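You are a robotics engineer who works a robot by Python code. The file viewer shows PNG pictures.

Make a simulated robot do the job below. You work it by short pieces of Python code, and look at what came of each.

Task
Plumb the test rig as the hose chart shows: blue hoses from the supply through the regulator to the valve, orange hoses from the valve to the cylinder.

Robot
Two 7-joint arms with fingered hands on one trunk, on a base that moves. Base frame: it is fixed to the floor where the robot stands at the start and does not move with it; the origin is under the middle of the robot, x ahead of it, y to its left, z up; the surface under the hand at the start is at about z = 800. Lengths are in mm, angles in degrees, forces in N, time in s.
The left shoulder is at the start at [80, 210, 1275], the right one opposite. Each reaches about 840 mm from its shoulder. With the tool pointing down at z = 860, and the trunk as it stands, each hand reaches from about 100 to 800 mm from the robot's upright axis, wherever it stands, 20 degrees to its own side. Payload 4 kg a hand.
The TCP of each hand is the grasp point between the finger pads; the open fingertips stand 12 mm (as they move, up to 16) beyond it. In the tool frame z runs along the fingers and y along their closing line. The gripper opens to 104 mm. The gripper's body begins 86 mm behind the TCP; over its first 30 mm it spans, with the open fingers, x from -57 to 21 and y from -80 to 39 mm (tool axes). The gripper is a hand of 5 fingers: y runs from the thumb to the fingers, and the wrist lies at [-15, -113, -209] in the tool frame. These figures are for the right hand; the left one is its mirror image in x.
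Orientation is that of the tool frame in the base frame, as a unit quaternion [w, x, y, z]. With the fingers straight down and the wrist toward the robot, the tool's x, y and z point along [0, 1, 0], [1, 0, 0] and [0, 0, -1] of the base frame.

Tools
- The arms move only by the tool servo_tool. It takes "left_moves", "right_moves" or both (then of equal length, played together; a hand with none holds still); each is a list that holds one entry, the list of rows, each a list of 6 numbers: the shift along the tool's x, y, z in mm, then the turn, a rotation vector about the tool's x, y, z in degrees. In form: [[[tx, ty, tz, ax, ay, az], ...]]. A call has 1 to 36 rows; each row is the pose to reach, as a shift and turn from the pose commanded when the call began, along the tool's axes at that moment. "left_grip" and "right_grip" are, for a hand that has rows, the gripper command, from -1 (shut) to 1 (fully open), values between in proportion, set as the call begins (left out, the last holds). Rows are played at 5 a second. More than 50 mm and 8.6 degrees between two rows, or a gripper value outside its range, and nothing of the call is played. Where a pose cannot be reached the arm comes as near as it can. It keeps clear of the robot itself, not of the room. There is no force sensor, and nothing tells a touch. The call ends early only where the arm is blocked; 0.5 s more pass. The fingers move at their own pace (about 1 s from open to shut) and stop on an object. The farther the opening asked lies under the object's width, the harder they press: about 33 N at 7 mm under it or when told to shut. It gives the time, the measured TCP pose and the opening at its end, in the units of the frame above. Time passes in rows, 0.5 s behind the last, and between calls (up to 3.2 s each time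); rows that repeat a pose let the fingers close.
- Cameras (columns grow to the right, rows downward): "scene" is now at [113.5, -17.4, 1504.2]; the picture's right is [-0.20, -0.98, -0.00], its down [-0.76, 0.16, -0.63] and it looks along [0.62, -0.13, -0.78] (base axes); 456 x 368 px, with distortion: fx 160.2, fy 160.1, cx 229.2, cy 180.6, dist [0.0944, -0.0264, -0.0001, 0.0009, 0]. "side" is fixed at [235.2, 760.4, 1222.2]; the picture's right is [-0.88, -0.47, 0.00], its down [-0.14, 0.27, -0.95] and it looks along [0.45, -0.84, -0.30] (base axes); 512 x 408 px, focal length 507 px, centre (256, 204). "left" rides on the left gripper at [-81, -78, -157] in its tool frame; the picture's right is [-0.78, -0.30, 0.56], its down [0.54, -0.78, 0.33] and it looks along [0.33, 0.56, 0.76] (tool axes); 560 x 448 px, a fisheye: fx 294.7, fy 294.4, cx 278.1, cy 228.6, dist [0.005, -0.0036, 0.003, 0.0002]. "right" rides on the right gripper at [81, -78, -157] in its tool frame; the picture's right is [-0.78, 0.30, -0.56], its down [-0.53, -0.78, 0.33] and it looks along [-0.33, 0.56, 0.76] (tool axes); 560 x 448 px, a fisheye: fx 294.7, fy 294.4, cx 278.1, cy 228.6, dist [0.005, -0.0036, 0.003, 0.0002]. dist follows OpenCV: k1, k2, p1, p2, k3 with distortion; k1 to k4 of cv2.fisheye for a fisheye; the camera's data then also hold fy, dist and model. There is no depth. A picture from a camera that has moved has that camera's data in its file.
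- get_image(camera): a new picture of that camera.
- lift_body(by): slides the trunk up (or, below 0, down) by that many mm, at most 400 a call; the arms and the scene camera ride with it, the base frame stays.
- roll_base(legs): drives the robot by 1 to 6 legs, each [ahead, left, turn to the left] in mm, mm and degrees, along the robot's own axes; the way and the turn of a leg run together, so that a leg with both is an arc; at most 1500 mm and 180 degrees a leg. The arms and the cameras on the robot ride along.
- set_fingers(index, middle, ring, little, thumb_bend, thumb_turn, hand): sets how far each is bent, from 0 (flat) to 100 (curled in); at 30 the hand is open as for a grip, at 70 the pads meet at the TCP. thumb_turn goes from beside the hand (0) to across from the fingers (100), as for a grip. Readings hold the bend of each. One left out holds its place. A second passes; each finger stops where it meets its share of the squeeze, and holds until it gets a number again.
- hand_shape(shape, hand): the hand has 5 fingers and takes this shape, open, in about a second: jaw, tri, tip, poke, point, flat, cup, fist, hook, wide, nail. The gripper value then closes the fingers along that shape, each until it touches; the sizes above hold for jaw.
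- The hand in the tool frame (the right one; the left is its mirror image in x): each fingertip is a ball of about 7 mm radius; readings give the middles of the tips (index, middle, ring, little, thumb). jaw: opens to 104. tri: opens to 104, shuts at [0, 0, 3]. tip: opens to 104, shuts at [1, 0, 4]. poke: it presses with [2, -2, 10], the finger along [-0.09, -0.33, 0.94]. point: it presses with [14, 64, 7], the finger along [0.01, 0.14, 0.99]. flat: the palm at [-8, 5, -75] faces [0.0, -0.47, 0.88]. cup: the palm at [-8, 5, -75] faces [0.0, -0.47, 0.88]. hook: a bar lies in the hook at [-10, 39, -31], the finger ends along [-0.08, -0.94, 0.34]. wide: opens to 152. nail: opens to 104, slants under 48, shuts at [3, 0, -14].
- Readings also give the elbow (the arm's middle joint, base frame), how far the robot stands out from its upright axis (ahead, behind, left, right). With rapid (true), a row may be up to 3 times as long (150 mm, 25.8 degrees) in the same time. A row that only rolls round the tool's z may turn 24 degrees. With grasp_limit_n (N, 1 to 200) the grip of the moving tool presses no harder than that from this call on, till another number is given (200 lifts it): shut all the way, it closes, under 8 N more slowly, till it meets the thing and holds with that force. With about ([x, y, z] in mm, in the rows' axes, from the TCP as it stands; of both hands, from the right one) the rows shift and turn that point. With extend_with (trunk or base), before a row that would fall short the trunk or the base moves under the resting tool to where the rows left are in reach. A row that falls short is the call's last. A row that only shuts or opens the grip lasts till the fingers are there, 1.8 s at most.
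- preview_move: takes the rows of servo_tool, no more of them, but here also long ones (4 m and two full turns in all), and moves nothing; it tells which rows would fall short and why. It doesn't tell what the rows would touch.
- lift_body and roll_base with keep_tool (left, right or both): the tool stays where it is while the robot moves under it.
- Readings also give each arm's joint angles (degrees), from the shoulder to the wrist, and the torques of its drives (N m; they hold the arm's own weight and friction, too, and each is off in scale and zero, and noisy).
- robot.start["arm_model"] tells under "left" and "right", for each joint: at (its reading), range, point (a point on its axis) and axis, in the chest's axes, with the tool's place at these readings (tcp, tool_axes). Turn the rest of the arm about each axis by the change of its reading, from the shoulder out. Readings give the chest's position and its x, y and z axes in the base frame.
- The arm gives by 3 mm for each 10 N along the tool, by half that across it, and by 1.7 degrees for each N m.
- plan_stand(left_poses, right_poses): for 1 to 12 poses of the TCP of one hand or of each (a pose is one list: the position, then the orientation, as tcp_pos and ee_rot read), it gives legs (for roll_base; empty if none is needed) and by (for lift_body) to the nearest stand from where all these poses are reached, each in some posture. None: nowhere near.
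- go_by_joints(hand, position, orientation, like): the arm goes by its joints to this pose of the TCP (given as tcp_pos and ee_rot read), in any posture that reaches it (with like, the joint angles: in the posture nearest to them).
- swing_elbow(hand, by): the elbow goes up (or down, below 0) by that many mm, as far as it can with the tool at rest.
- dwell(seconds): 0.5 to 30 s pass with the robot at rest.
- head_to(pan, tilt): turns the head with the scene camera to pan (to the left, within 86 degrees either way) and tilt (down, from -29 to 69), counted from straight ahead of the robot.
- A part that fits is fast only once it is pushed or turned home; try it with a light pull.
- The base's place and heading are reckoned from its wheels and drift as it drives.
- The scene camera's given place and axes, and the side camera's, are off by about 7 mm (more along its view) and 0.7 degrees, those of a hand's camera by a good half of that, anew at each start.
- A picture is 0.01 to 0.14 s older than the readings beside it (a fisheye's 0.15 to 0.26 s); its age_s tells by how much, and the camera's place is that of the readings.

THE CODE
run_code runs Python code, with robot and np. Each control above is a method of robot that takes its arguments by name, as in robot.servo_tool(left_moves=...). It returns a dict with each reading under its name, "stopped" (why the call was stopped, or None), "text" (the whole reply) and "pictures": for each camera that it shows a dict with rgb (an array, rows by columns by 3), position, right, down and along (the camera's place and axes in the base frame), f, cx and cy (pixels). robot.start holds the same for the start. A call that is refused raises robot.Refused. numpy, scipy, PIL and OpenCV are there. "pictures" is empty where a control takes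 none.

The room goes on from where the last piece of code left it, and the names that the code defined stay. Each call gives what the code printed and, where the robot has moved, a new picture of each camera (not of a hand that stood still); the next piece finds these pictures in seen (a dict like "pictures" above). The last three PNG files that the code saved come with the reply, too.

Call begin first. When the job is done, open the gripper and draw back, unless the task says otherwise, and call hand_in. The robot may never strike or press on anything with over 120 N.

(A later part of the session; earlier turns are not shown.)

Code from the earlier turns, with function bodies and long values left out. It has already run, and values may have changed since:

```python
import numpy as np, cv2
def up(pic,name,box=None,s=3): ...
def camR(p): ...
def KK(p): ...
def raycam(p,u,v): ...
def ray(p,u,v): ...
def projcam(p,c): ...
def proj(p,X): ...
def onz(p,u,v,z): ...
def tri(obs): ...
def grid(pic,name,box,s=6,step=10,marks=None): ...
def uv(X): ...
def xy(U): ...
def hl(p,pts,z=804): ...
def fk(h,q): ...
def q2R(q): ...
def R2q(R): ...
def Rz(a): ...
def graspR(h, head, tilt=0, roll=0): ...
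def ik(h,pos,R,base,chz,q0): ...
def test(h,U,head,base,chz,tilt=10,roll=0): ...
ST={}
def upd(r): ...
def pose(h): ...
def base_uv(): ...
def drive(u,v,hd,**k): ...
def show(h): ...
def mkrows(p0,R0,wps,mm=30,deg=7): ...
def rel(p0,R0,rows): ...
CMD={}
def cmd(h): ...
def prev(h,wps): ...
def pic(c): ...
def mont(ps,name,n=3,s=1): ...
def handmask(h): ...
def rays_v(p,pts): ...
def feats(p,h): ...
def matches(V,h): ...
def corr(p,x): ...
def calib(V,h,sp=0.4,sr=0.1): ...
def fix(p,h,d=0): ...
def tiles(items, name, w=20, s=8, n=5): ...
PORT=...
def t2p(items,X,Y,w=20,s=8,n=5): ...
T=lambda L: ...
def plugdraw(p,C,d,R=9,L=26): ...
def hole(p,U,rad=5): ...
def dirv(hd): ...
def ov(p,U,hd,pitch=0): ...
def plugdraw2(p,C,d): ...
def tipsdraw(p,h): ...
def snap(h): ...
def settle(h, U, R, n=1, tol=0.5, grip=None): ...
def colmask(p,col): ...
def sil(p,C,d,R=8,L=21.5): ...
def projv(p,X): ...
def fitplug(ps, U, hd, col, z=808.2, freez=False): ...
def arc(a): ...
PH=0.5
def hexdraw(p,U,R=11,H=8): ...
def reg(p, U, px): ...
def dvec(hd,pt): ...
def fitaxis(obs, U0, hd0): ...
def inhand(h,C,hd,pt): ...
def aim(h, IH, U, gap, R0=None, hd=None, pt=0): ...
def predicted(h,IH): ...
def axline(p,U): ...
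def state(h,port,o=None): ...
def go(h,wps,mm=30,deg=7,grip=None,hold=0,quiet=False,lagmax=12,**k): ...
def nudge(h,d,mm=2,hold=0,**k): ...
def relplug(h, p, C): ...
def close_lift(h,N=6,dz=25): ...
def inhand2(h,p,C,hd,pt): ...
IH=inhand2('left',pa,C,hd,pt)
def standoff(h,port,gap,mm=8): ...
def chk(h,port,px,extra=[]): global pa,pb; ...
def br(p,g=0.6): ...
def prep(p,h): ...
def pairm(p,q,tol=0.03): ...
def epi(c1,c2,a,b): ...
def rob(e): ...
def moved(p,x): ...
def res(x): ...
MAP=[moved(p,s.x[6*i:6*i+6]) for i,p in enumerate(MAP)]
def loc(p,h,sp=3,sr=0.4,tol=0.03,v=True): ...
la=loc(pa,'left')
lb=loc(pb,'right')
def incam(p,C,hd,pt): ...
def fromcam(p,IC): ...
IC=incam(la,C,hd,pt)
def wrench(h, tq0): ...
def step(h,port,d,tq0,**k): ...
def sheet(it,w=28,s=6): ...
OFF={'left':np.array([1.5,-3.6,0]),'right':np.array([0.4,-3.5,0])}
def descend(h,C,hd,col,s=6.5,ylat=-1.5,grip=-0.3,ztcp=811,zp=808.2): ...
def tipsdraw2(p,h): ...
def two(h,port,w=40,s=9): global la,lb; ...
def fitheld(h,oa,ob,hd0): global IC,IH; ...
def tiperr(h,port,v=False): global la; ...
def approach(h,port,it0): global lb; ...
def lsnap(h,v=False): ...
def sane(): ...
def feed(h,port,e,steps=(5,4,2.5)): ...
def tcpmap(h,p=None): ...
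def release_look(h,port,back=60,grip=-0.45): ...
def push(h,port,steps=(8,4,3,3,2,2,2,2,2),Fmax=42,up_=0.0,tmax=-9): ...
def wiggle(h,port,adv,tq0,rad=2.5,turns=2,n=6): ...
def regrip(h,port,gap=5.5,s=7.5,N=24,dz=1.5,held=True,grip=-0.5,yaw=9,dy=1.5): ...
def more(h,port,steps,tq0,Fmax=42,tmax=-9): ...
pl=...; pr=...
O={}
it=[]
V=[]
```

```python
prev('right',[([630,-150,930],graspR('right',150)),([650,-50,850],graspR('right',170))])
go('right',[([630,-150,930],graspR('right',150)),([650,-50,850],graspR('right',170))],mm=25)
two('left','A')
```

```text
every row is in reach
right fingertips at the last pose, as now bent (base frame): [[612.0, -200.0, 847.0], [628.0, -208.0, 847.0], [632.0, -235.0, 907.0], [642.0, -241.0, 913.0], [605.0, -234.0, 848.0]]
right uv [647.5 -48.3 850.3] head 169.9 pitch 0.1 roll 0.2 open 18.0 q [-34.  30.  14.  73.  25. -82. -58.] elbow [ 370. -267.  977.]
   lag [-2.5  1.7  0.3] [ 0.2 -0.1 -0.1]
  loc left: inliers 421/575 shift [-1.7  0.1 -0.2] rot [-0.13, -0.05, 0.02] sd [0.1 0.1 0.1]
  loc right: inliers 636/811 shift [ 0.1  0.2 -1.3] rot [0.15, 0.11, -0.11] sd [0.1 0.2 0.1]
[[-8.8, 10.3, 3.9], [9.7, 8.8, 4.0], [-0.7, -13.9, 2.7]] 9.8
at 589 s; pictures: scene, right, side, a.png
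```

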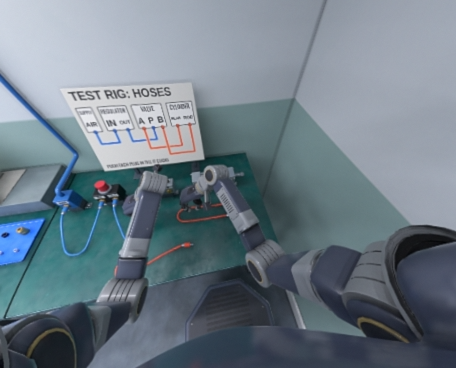

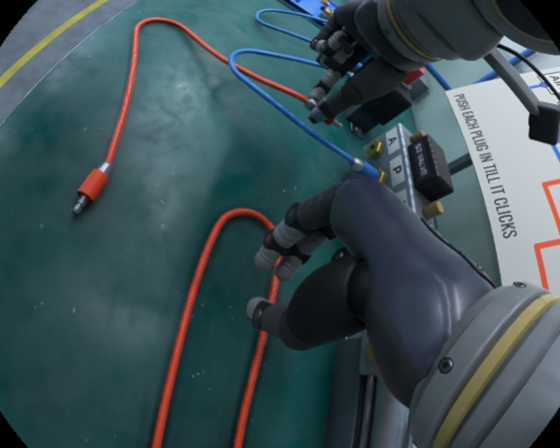

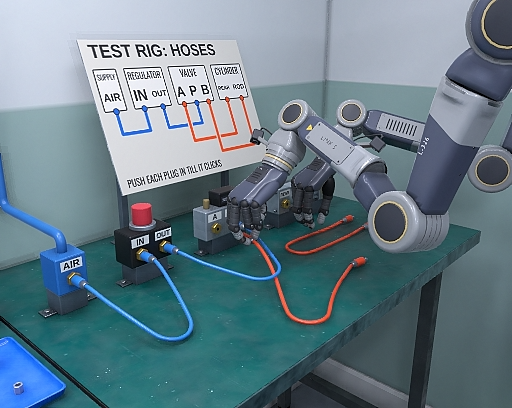

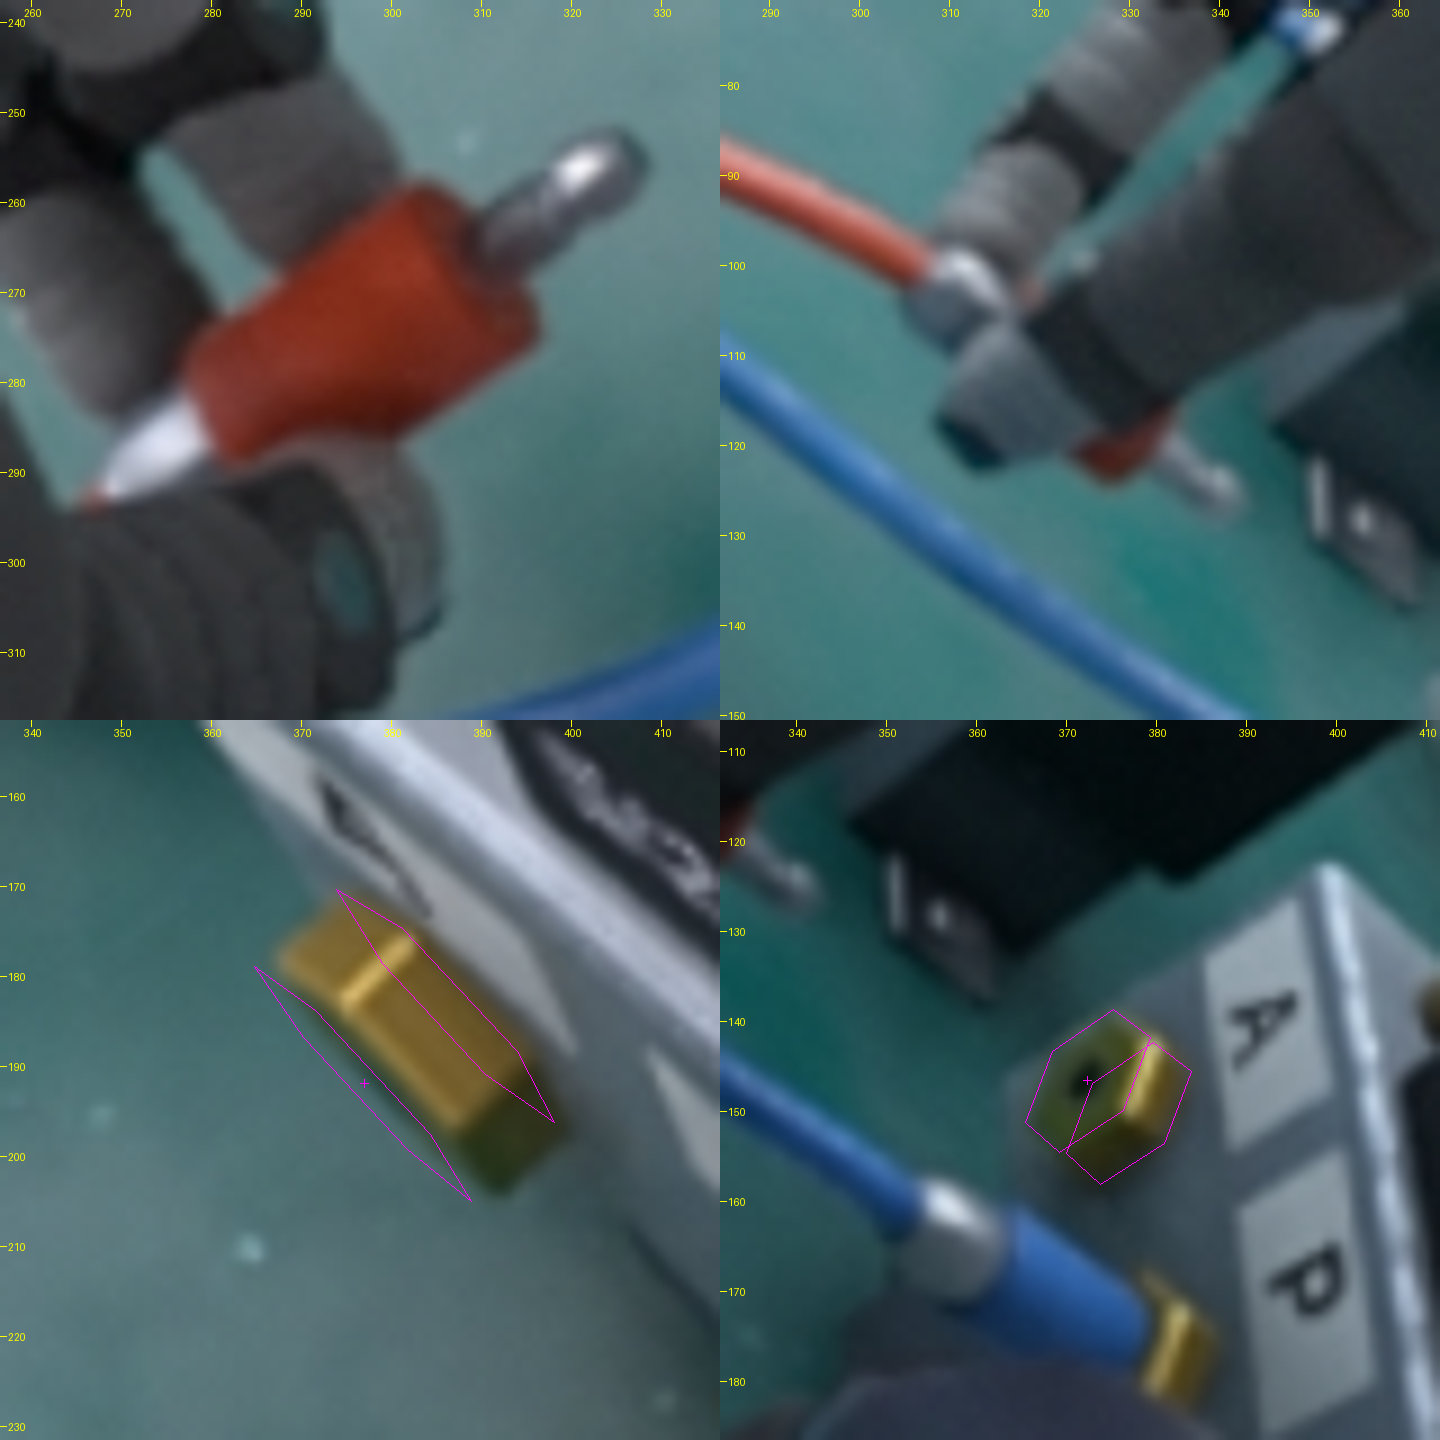

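```python
PORT['A']=np.array([743.9,144.5,859.7])
it0=fitheld('left',[(323.3,257.3),(309.3,267.5),(268.5,292)],[(339.3,125),(331.5,119.8),(306.5,100.8)],-10); sane()
def approach(h,port,it0):
    global lb
    o='right' if h=='left' else 'left'
    MAP.append(la); MAP.append(lb)
    for gap,mm in ((32,8),(18,5)):
        U,R=aim(h,IH,PORT[port],gap); go(h,[(U-OFF[h],R)],mm=mm,deg=5,quiet=True)
    e=tiperr(h,port,True); nudge(h,[-e[0]-12,-e[1]*0.6,-e[2]*0.6]); e=tiperr(h,port)
    nudge(h,[-e[0]-7,-e[1]*0.6,-e[2]*0.6]); e=tiperr(h,port,True); show(h)
    lb=lsnap(o); C,hd,pt=fromcam(la,IC)
    tiles([(br(q,.7),proj(q,xy(PORT[port]-[26,0,0])),[axline(q,PORT[port])]+ov(q,C,hd,pt)) for q in (la,lb)]+it0,'a.png',w=36,s=9,n=2); return e
e=approach('left','A',it0)
```

```text
C [669.8 139.4 859.3] head -10.9 pitch 4.0 res [-0.5 -0.3  0.3  0.7  0.3 -0.3  0.7 -0.6  0.2  0.1 -0.2  0.2]
in tool [-6.9 -1.   5.8] [-99.7  -1.5  -7.3]
  loc left: inliers 455/633 shift [-0.6  0.3 -1.8] rot [-0.1, 0.01, 0.05] sd [0.1 0.  0.1]
tip-port [-19.1   1.8  -0. ] head 0.5 pitch -0.3
tip-port [-12.9   2.    0.6] head 0.5 pitch -0.3
  loc left: inliers 417/566 shift [-1.6 -0.2 -1.2] rot [-0.21, -0.12, 0.09] sd [0.1 0.1 0.1]
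tip-port [-5.9 -0.2 -0.5] head 0.5 pitch -0.3
left uv [705.8 144.6 864.7] head 1.3 pitch -4.4 roll 0.3 open 9.6 q [   8.   37.  -24.   67.  -23. -112.   93.] elbow [426. 104. 995.]
at 596 s; pictures: scene, left, side, a.png
```

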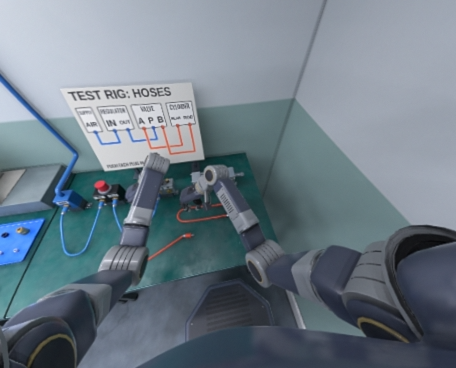

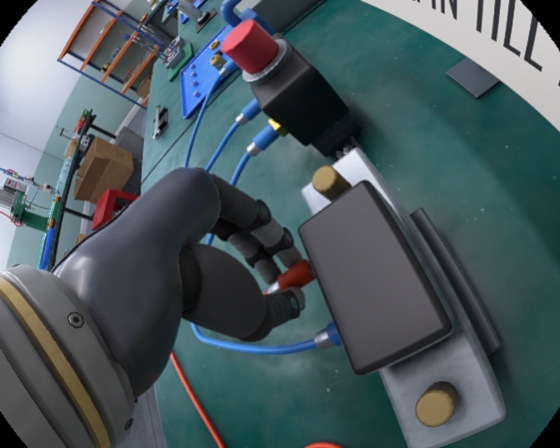

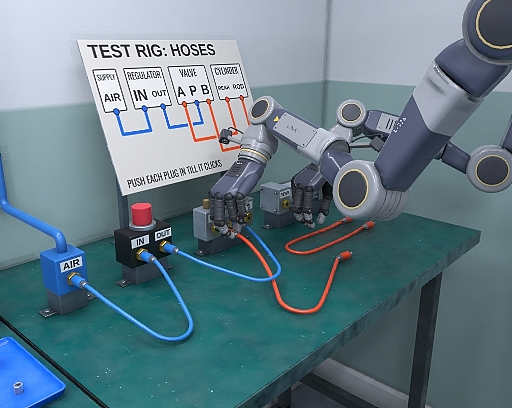

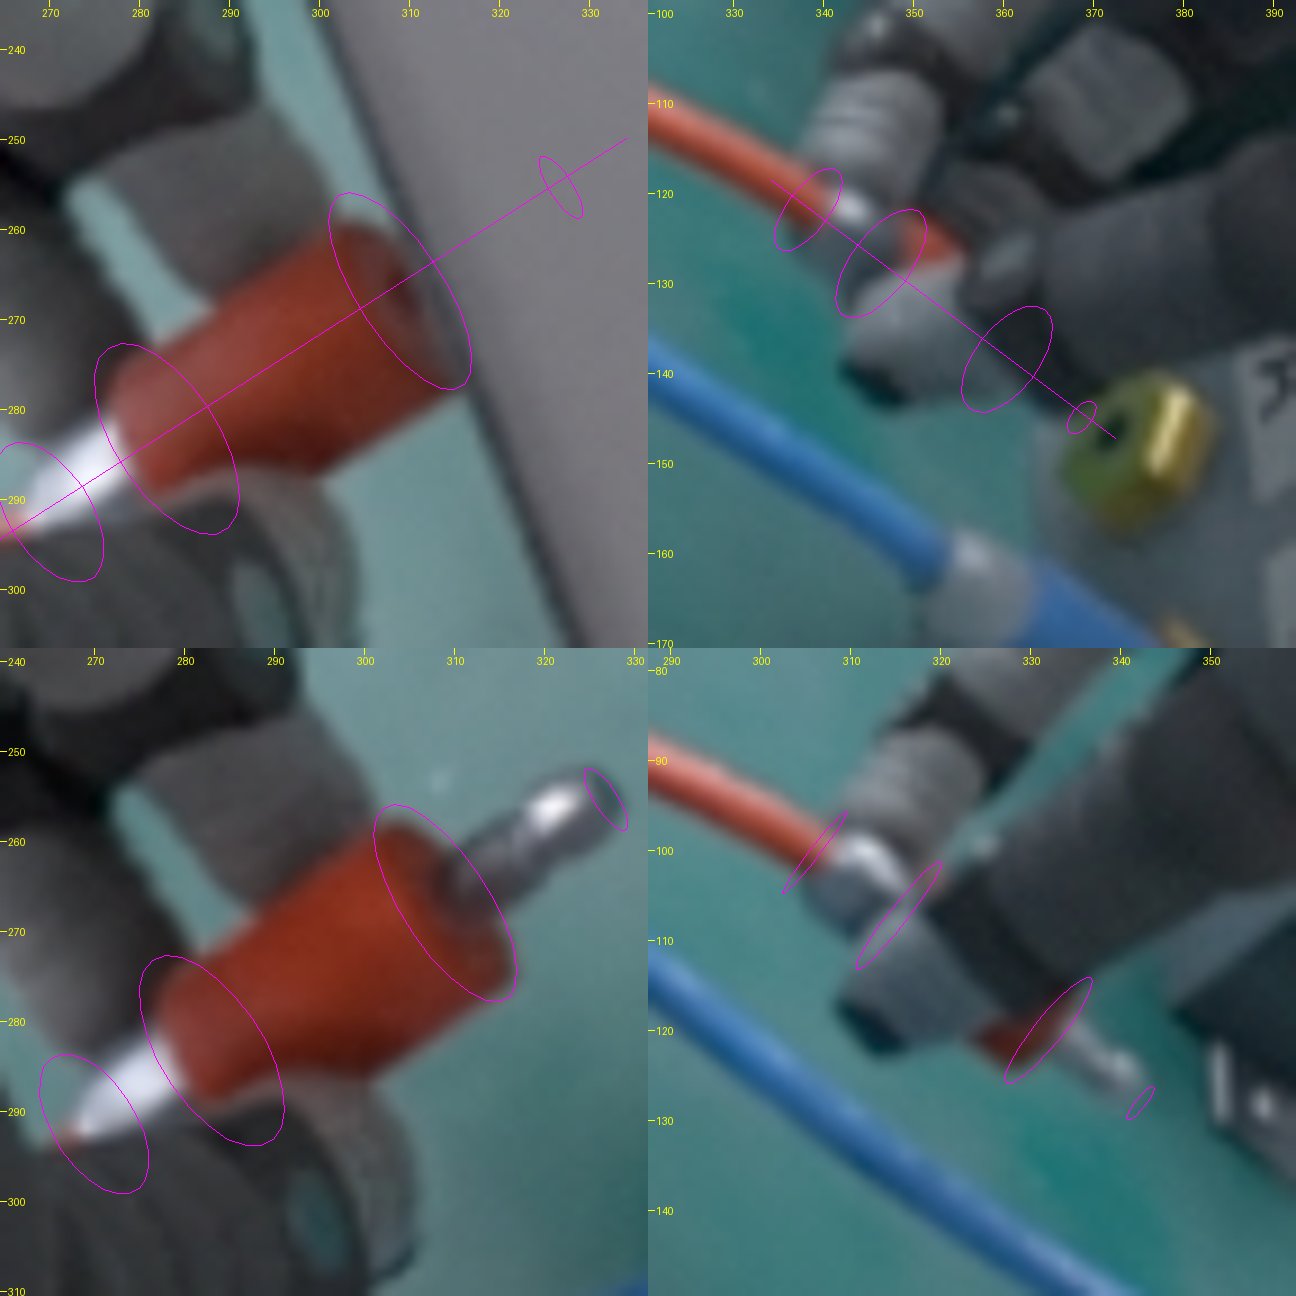

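```python
e2=e.copy(); e2[1:]=[-0.3,-0.5]; feed('left','A',e2)
```

```text
tip-port [-1.6 -0.6 -0.5] head 0.5 pitch -0.2
     F [-0.4 -0.1 -0.1] lag [-0.3  1.2 -0.4] open 9.8
tip-port [ 3.9 -0.6  0.1] head 0.6 pitch -0.3
     F [ 1.7 -1.1  1. ] lag [ 1.5  1.5 -0.3] open 9.7
tip-port [ 5.7 -1.3  0.4] head 0.6 pitch -0.5
     F [ 4.8 -1.8  0.6] lag [-2.2  1.6  1.9] open 9.7
tip-port [ 8.4 -0.5  0.4] head 0.7 pitch -0.4
     F [ 4.  -2.6  1.8] lag [-2.2  1.3  0.3] open 9.6
at 602 s; pictures: scene, left, side, a.png
```

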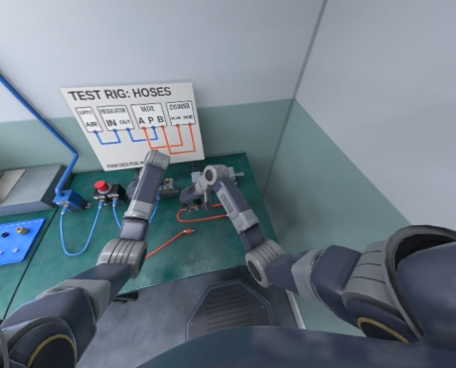

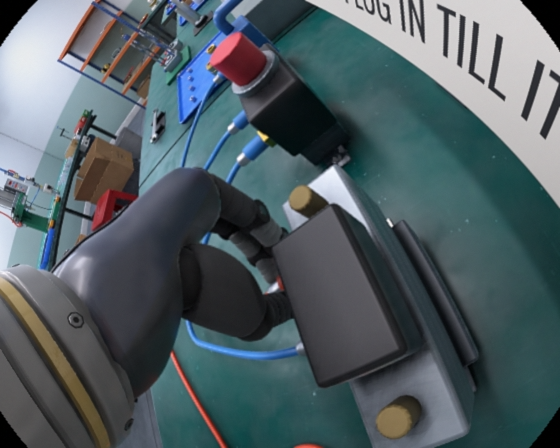

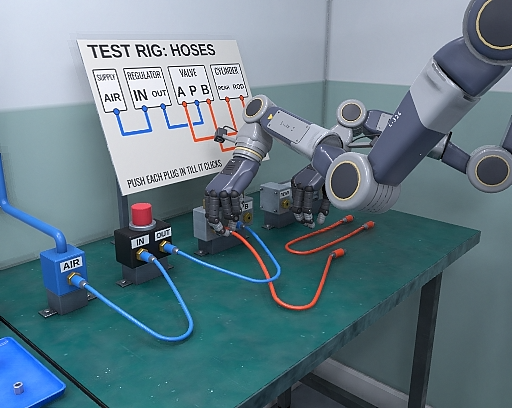

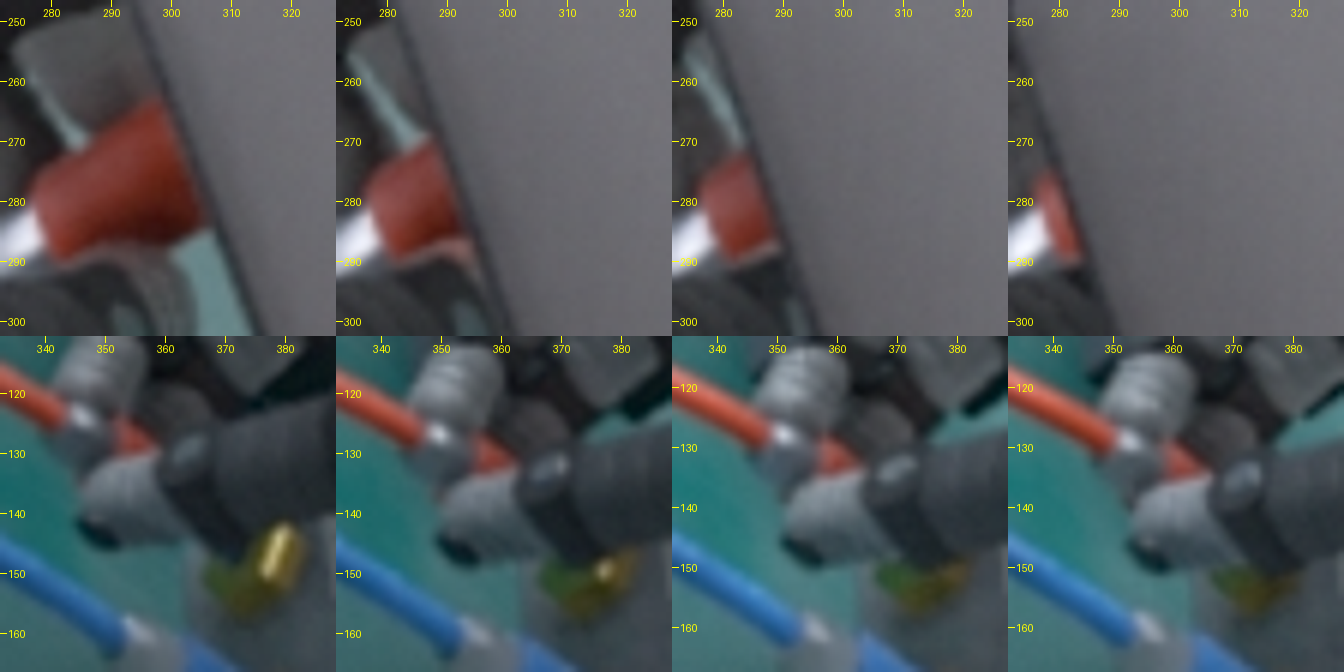

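```python
def to_tip(h,port,gap=6):
    sg=1 if h=='left' else -1
    nudge(h,[2.5,0,0]); nudge(h,[-3.5,0,0]); nudge(h,[0,0,0],hold=3,grip=-0.5)
    p,R=cmd(h); go(h,[(uv(p)+[-10,0,15],R),(uv(p)+[-18,0,48],graspR(h,PH+4*sg))],mm=10,quiet=True)
    upd(robot.hand_shape(shape='tip',hand=h)); nudge(h,[0,0,0],hold=3,grip=-0.5)
    go(h,[(PORT[port]+[-gap-27.5,sg*1.0,25]-OFF[h],graspR(h,PH+4*sg))],mm=15,quiet=True)
    regrip(h,port,gap=gap,s=16.5,N=22,dz=2.5,held=False,yaw=4,dy=1.0)
    return np.array(ST[h+'_joint torques'])
tq0=to_tip('left','A')
more('left','A',[[7,0,0.3],[4,0,0.2],[4,0,0.2],[3,0,0.2],[3,0,0]],tq0,Fmax=24,tmax=-17)
```

```text
regrip err [-0.2  0.5 -1.1]
[[-0.7, 8.1, 4.1], [8.7, -1.1, -59.0], [-0.1, -11.1, 1.6]] 4.7
d [7, 0, 0.3] tcp-port [-31.2   2.3   0.8] F [ 8.7 -0.6  1.1] lag [-3.9  1.  -1.6] [[-0.7, 8.1, 4.1], [8.7, -1.1, -59.0], [2.4, -10.5, 1.3]]
d [4, 0, 0.2] tcp-port [-29.1   1.8   0.2] F [14.1 -0.7  2.2] lag [-5.2  1.1 -2.4] [[-0.7, 8.1, 4.1], [8.7, -1.1, -59.0], [2.4, -10.1, 2.1]]
d [4, 0, 0.2] tcp-port [-27.7   1.4  -0.5] F [17.3  0.6  2. ] lag [-9.   0.6 -3.8] [[-0.7, 8.1, 4.1], [8.7, -1.1, -59.0], [1.8, -10.4, 2.0]]
d [3, 0, 0.2] tcp-port [-23.3   1.1  -0.3] F [16.6  0.5  3.6] lag [-6.6  0.4 -4. ] [[-0.5, 7.6, 3.9], [9.5, -3.0, -58.8], [4.0, -10.1, 2.7]]
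d [3, 0, 0] tcp-port [-23.1   1.4  -0.8] F [21.9  0.6  2.8] lag [-9.3  1.1 -3.1] [[-0.5, 7.6, 3.9], [9.5, -3.0, -58.8], [4.0, -10.1, 2.7]]
at 623 s; pictures: scene, left, side, a.png
```

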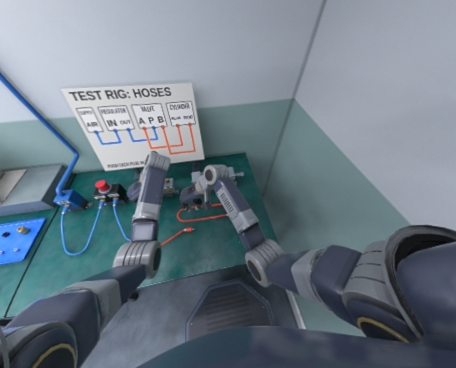

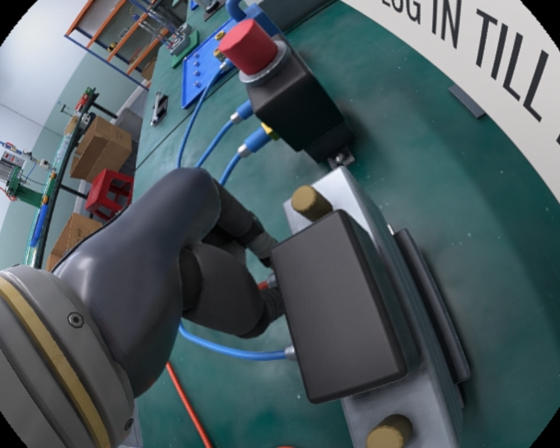

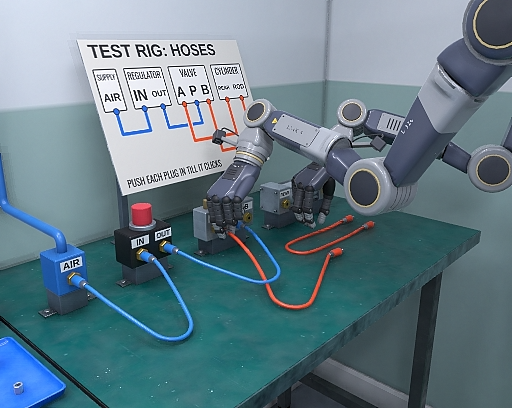

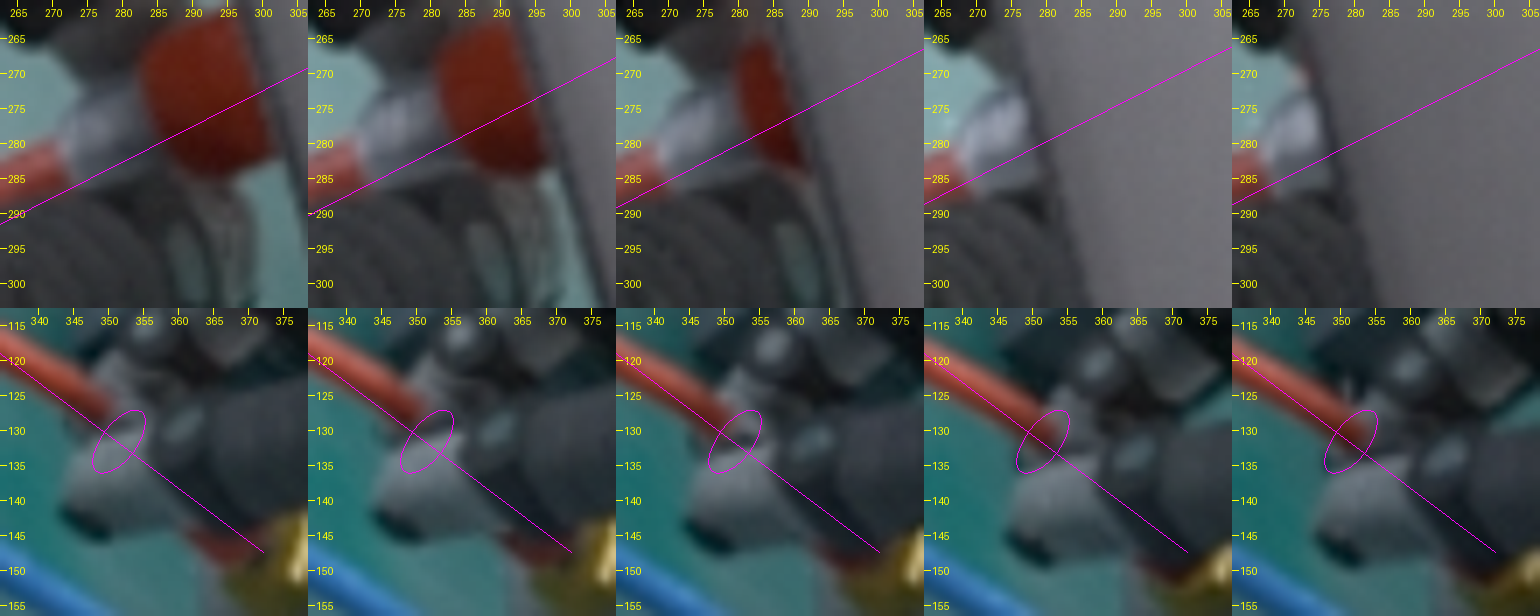

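```python
p=release_look('left','A',66,grip=-0.5)
```

```text
loc left: inliers 554/689 shift [-2.3 -0.2 -0. ] rot [-0.1, -0.09, 0.05] sd [0.1 0.1 0.1]
at 629 s; pictures: scene, left, side, a.png
```

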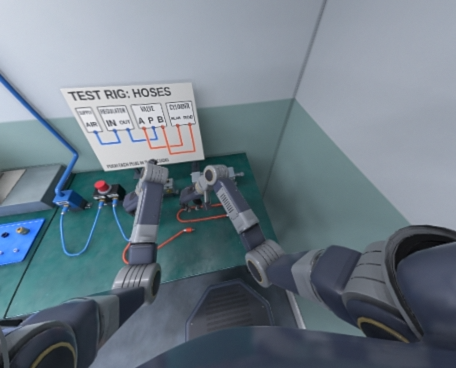

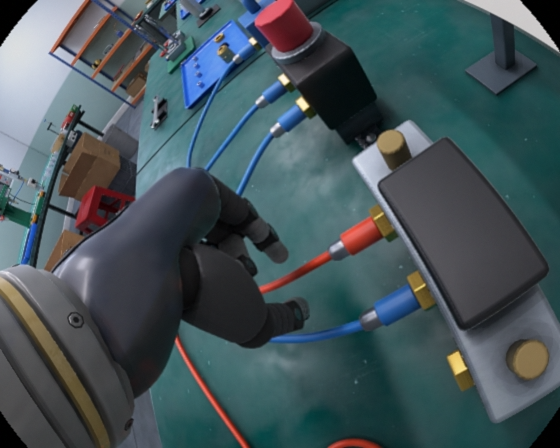

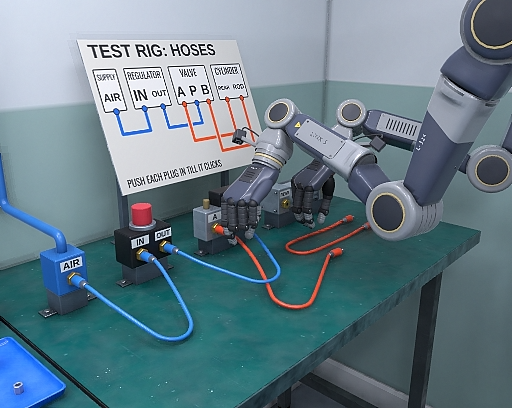

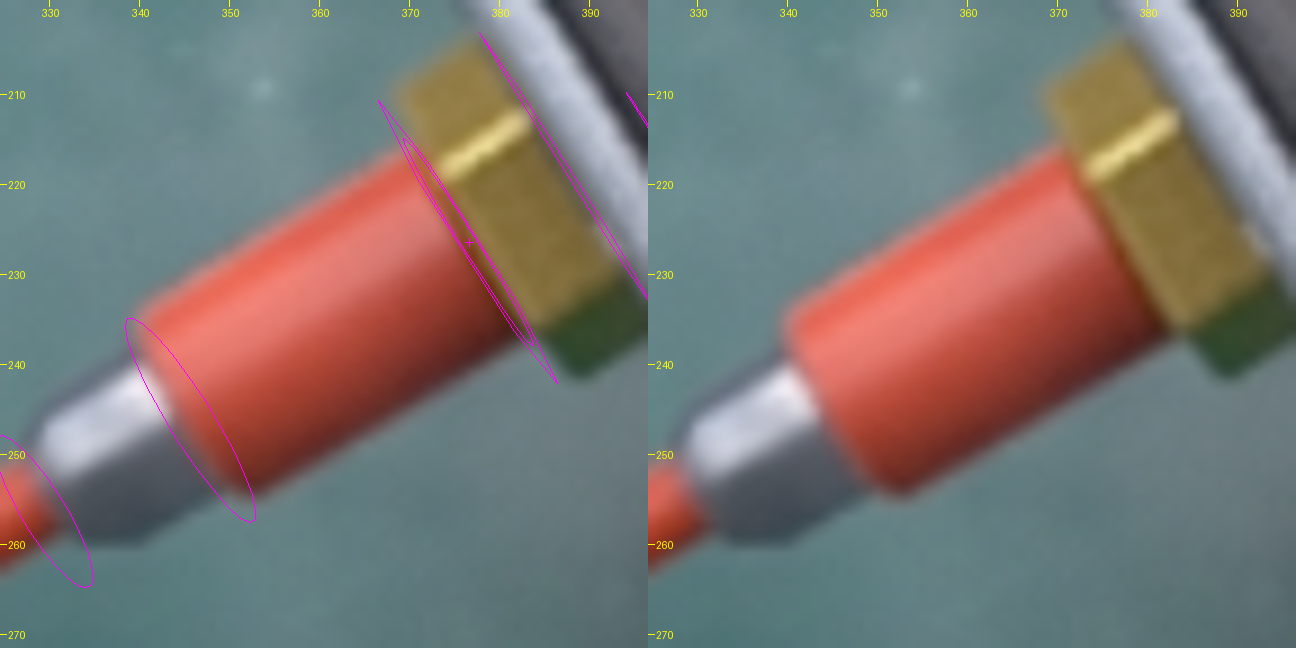

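```python
OFF['left']=np.array([0.0,-1.0,0.3])
go('right',[([645,-60,920],graspR('right',170)),([630,-290,930],graspR('right',165))])
nudge('left',[0,0,55],mm=15); upd(robot.hand_shape(shape='tri',hand='left'))
go('left',[([580,40,915],graspR('left',-90))],grip=-0.4)
pl=lsnap('left',True); ps=pic('side'); U=uv(onz(ps,337,252,808))+[3,2,0]; print(U)
Cf,hf=fitplug([pl],U,-85,'orange'); print(Cf,hf)
tiles([(pl,proj(pl,xy(Cf)),ov(pl,Cf,hf))],'a.png',w=50,s=6); print(ST['stands out'])
```

```text
right uv [ 629.1 -289.7  930.6] head 165.2 pitch -0.0 roll 0.4 open 18.0 q [  -5.   26.   18.   96.   33. -115.  -71.] elbow [ 376. -329.  968.]
   lag [-0.9  0.3  0.6] [ 0.3 -0.2  0.2]
left uv [579.9  38.4 914.8] head -89.9 pitch -0.3 roll 0.1 open 30.2 q [  4.  -4.  -9. 126.  -4. -86.   4.] elbow [223.  76. 950.]
   lag [-0.1 -1.6 -0.2] [ 0.3 -0.2  0.1]
  loc left: inliers 1208/1497 shift [ 0.  -0.8 -1.6] rot [0.14, -0.17, -0.15] sd [0.1 0.1 0.1]
[573.9 -25.3 808. ]
[571.2 -22.1 808.2] -97.13448203514703
[514.0, 270.0, 278.0, 320.0]
at 638 s; pictures: scene, right, left, side, a.png
```

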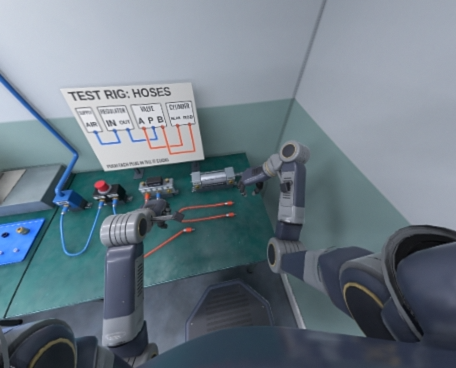

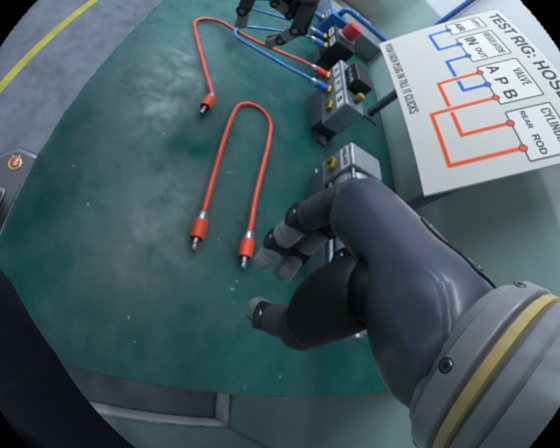

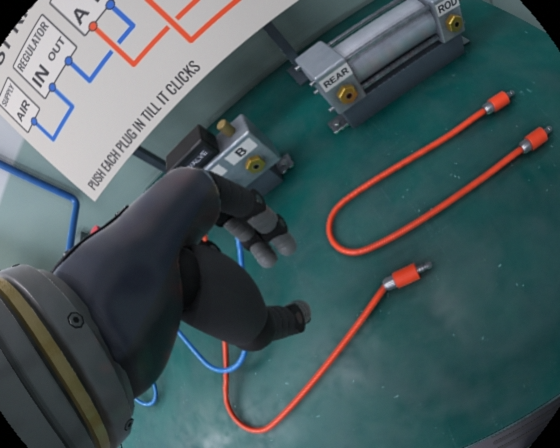

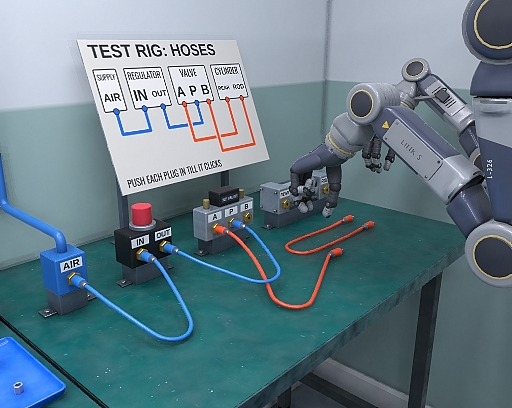

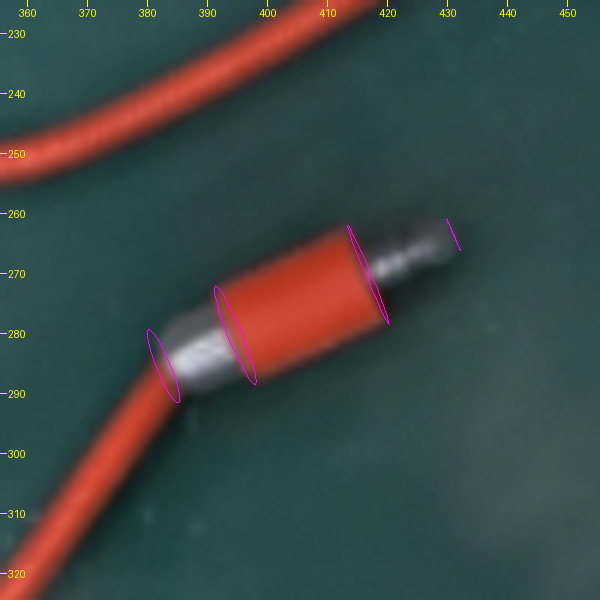

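```python
Cf,hf,p0=descend('left',Cf,hf,'orange',s=5.0,ylat=-1.5,grip=-0.45,ztcp=809)
```

```text
loc left: inliers 1047/1250 shift [ 0.   0.5 -0.3] rot [-0.03, -0.16, -0.11] sd [0.1 0.1 0.1]
above [570.5 -21.7 808.2] -95.34819689319846 err [-0.9 -0.8 22.3]
down [570.5 -22.4 808.2] -95.6641397606002 in tool [-5.2 -2.4  4.7]
left uv [573.2 -16.6 811.6] head -95.6 pitch 0.2 roll 0.0 open 29.1 q [ -1. -13. -14. 111.  -9. -62.  10.] elbow [175.  80. 958.]
at 643 s; pictures: scene, left, side, a.png
```

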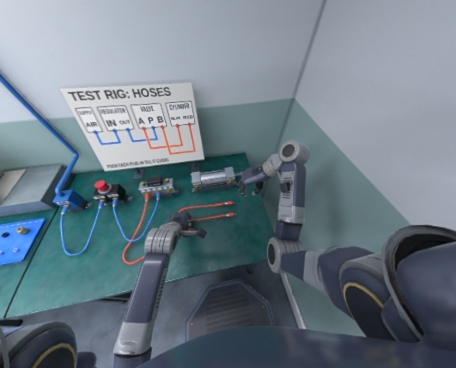

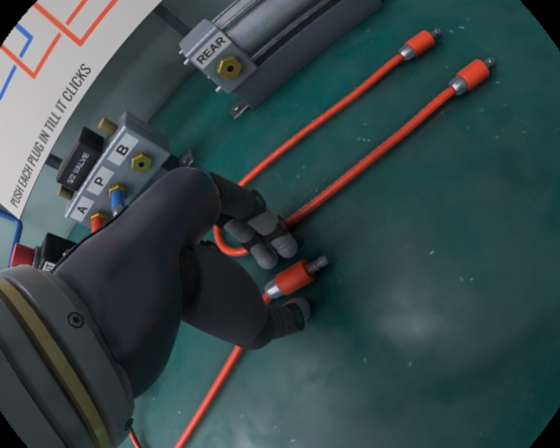

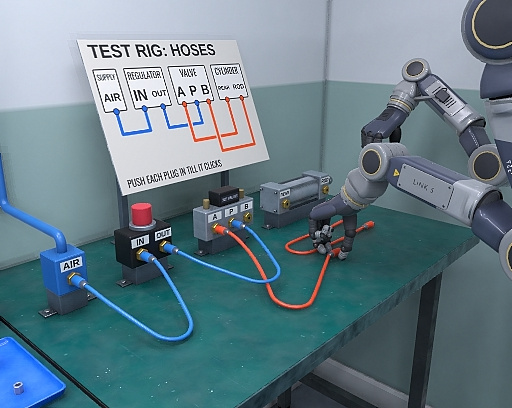

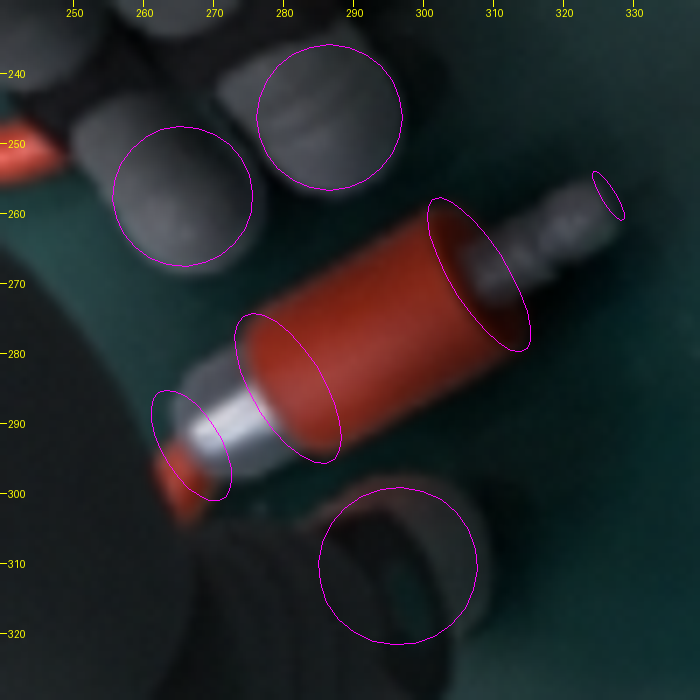

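```python
close_lift('left',N=10,dz=30)
go('left',[([620,-60,860],graspR('left',-55)),([666,-80,864],graspR('left',-10))],mm=10,deg=4)
go('right',[([650,-275,850],graspR('right',170))],mm=20); print(ST['stands out'])
two('left','REAR')
```

```text
[[-8.9, 7.9, 4.2], [9.3, 8.9, 4.0], [1.0, -16.3, 4.0]] 5.1
[[-8.9, 7.9, 4.2], [9.3, 8.9, 4.0], [1.0, -16.3, 4.0]] 4.8
left uv [666.9 -81.1 863.9] head -9.9 pitch -0.3 roll 0.3 open 5.3 q [ -35.   37.   -2.   65.  -36. -115.  104.] elbow [396. -15. 992.]
   lag [ 0.9 -1.1 -0.1] [0.4 0.1 0.1]
right uv [ 647.2 -277.8  850.1] head 170.1 pitch -0.2 roll 0.3 open 18.0 q [  -5.   24.   16.   83.   32. -103.  -82.] elbow [ 361. -332.  964.]
   lag [-2.8 -2.8  0.1] [ 0.2 -0.3  0.1]
[532.0, 270.0, 299.0, 307.0]
  loc left: inliers 642/818 shift [1.2 1.4 0.2] rot [-0.06, -0.05, -0.01] sd [0.2 0.1 0.1]
  loc right: inliers 101/238 shift [1.  0.9 3.1] rot [0.03, -0.17, -0.77] sd [0.2 0.4 0.3]
[[-8.9, 7.8, 3.6], [8.8, 8.6, 2.8], [-0.9, -15.0, 4.3]] 6.0
at 654 s; pictures: scene, right, left, side, a.png
```

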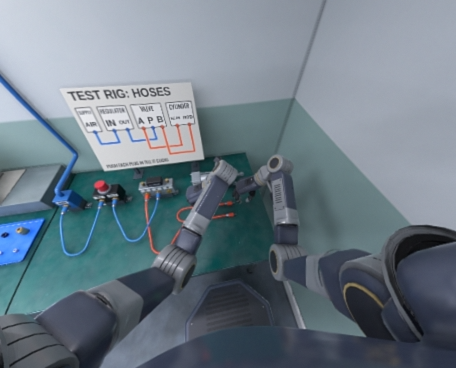

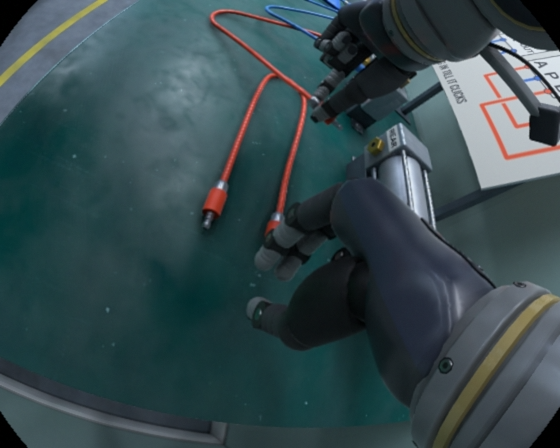

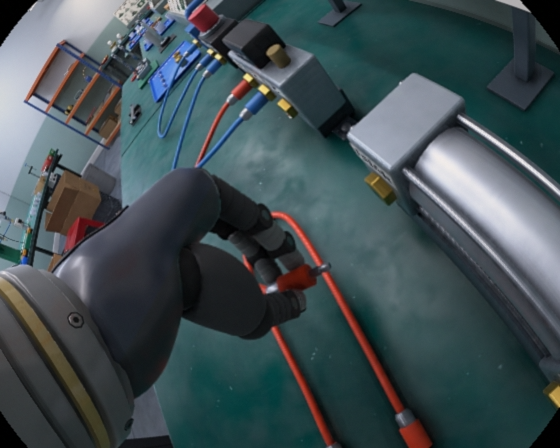

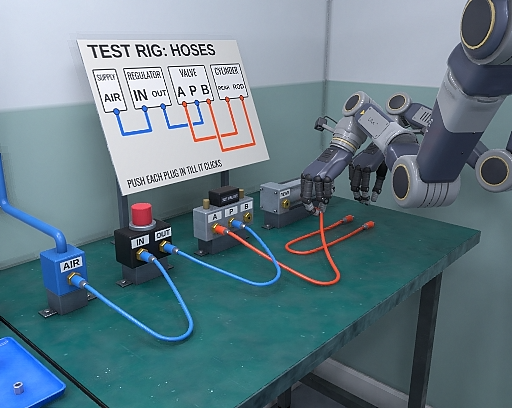

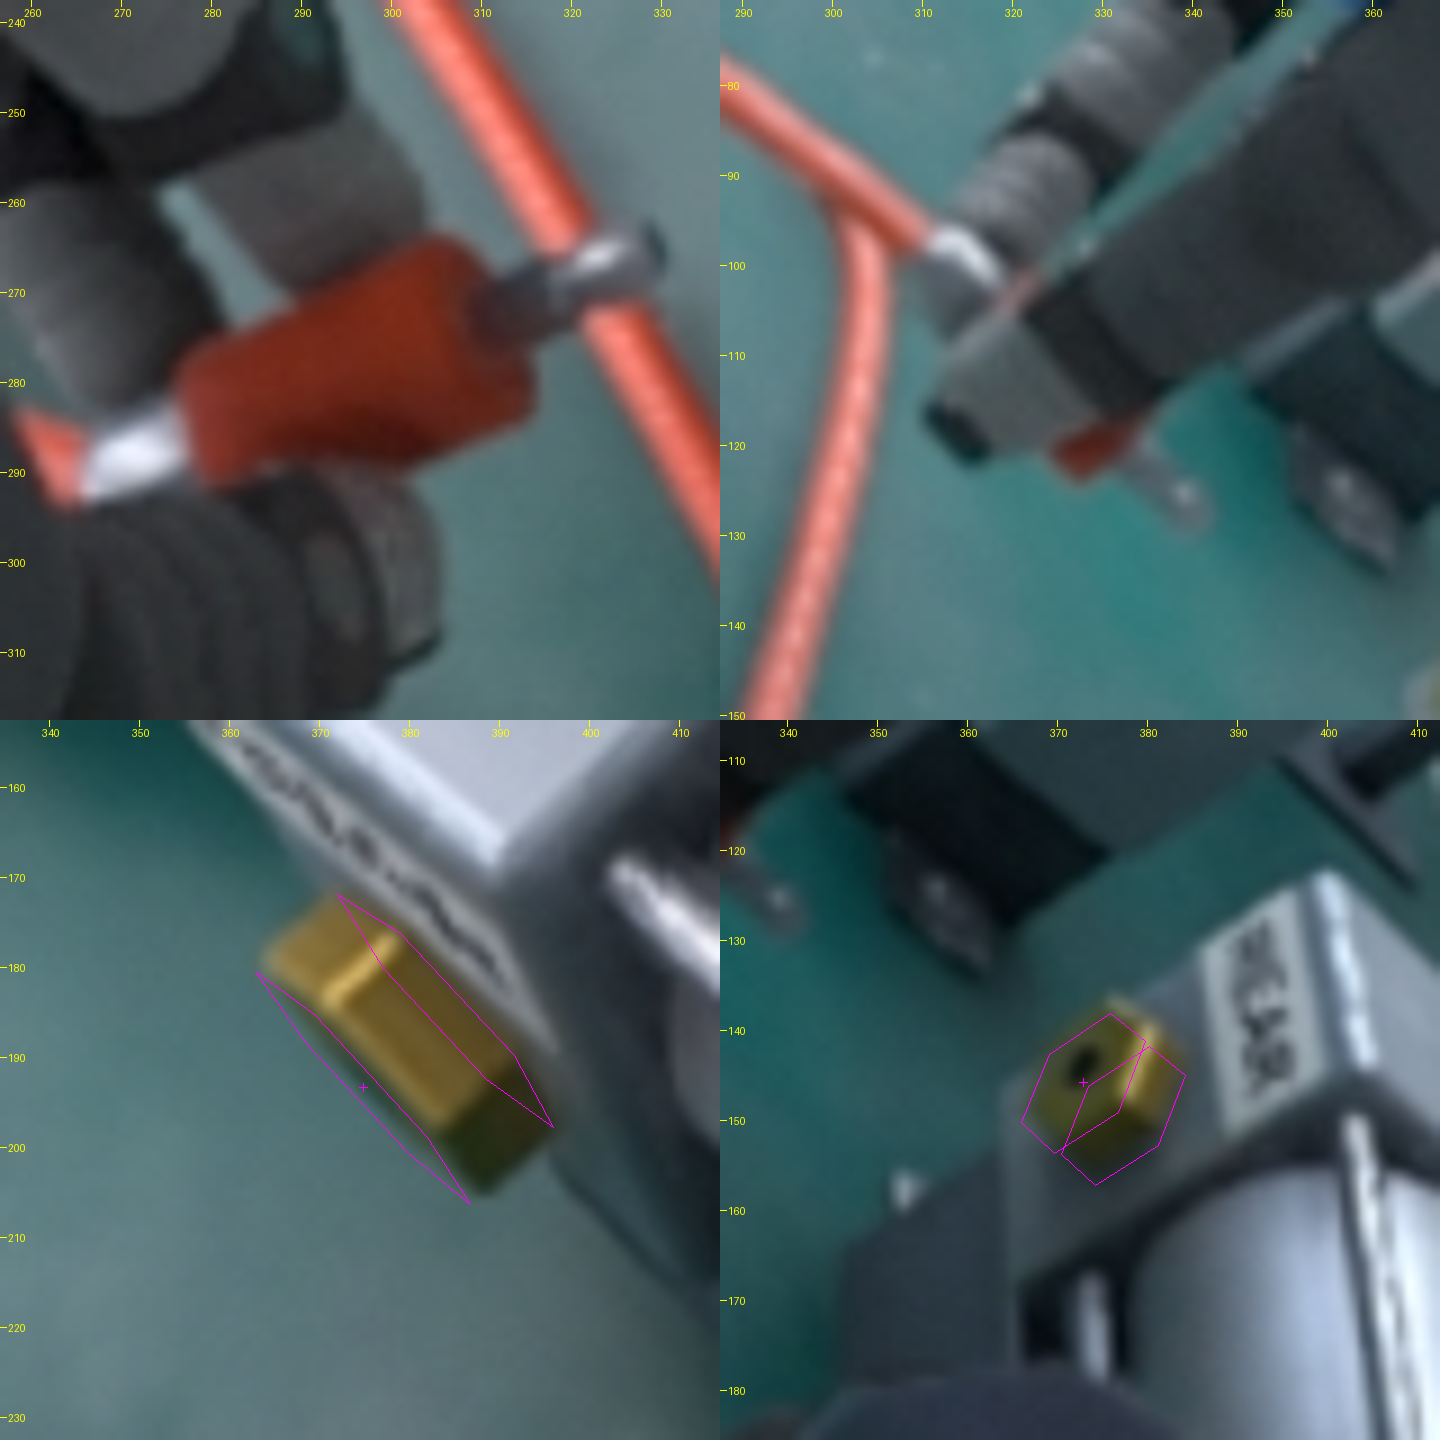

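```python
q=snap('right'); q['position']=q['position']+xy(OFF['right']); lb=prep(reg(q,PORT['REAR'],np.array([372.9,144.2])),'right')
it0=fitheld('left',[(325,267),(309.3,274),(265.5,290.5)],[(338.7,126.3),(330.5,119),(310.5,97.3)],-15); sane()
prev('left',[aim('left',IH,PORT['REAR'],30),aim('left',IH,PORT['REAR'],10),aim('left',IH,PORT['REAR'],-14),(PORT['REAR']+[-34,1,2],graspR('left',4.5)),(PORT['REAR']+[-8,1,2],graspR('left',4.5))])
```

```text
reg shift [-0.5  0.9  0.9]
C [670.9 -83.3 859.7] head -18.7 pitch -1.8 res [-0.4 -0.2  0.3  0.4  0.1 -0.1  0.3 -0.6  0.5  0.5 -0.5 -0. ]
in tool [-4.7 -2.8  6.5] [-98.8 -15.3   2.6]
every row is in reach
left fingertips at the last pose, as now bent (base frame): [[702.0, -260.0, 858.0], [685.0, -256.0, 859.0], [667.0, -265.0, 927.0], [654.0, -265.0, 932.0], [689.0, -282.0, 858.0]]
at 655 s; pictures: scene, side
```

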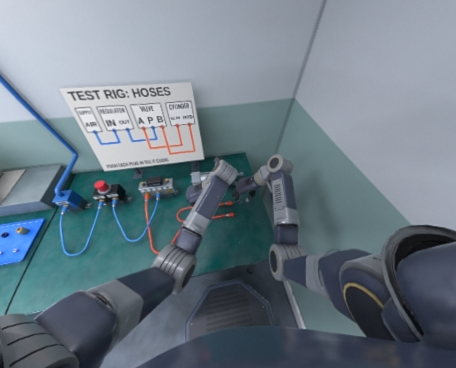

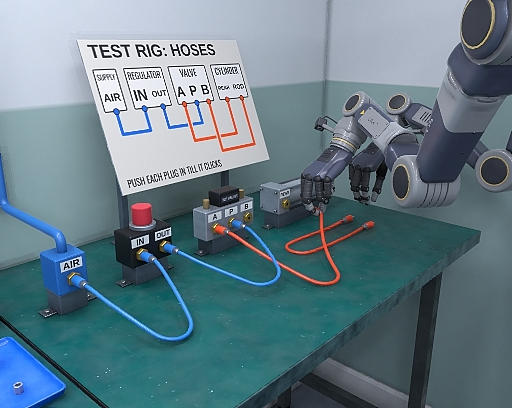

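```python
e=approach('left','REAR',it0)
```

```text
loc left: inliers 520/671 shift [-1.1  1.2  0.8] rot [-0.06, -0.03, 0.02] sd [0.1 0.2 0.1]
tip-port [-18.1   2.2   1.9] head 0.3 pitch -0.1
tip-port [-12.    0.1   0.9] head 0.3 pitch -0.1
  loc left: inliers 541/706 shift [0.4 1.3 0.1] rot [-0.11, -0.11, 0.03] sd [0.1 0.1 0.1]
tip-port [-6.9  0.5 -0.3] head 0.3 pitch -0.1
left uv [708.9 -73.7 864.1] head 9.1 pitch 1.5 roll -0.0 open 5.5 q [ -37.   50.   16.   44.  -45. -112.  118.] elbow [ 433.  -63. 1036.]
at 661 s; pictures: scene, left, side, a.png
```

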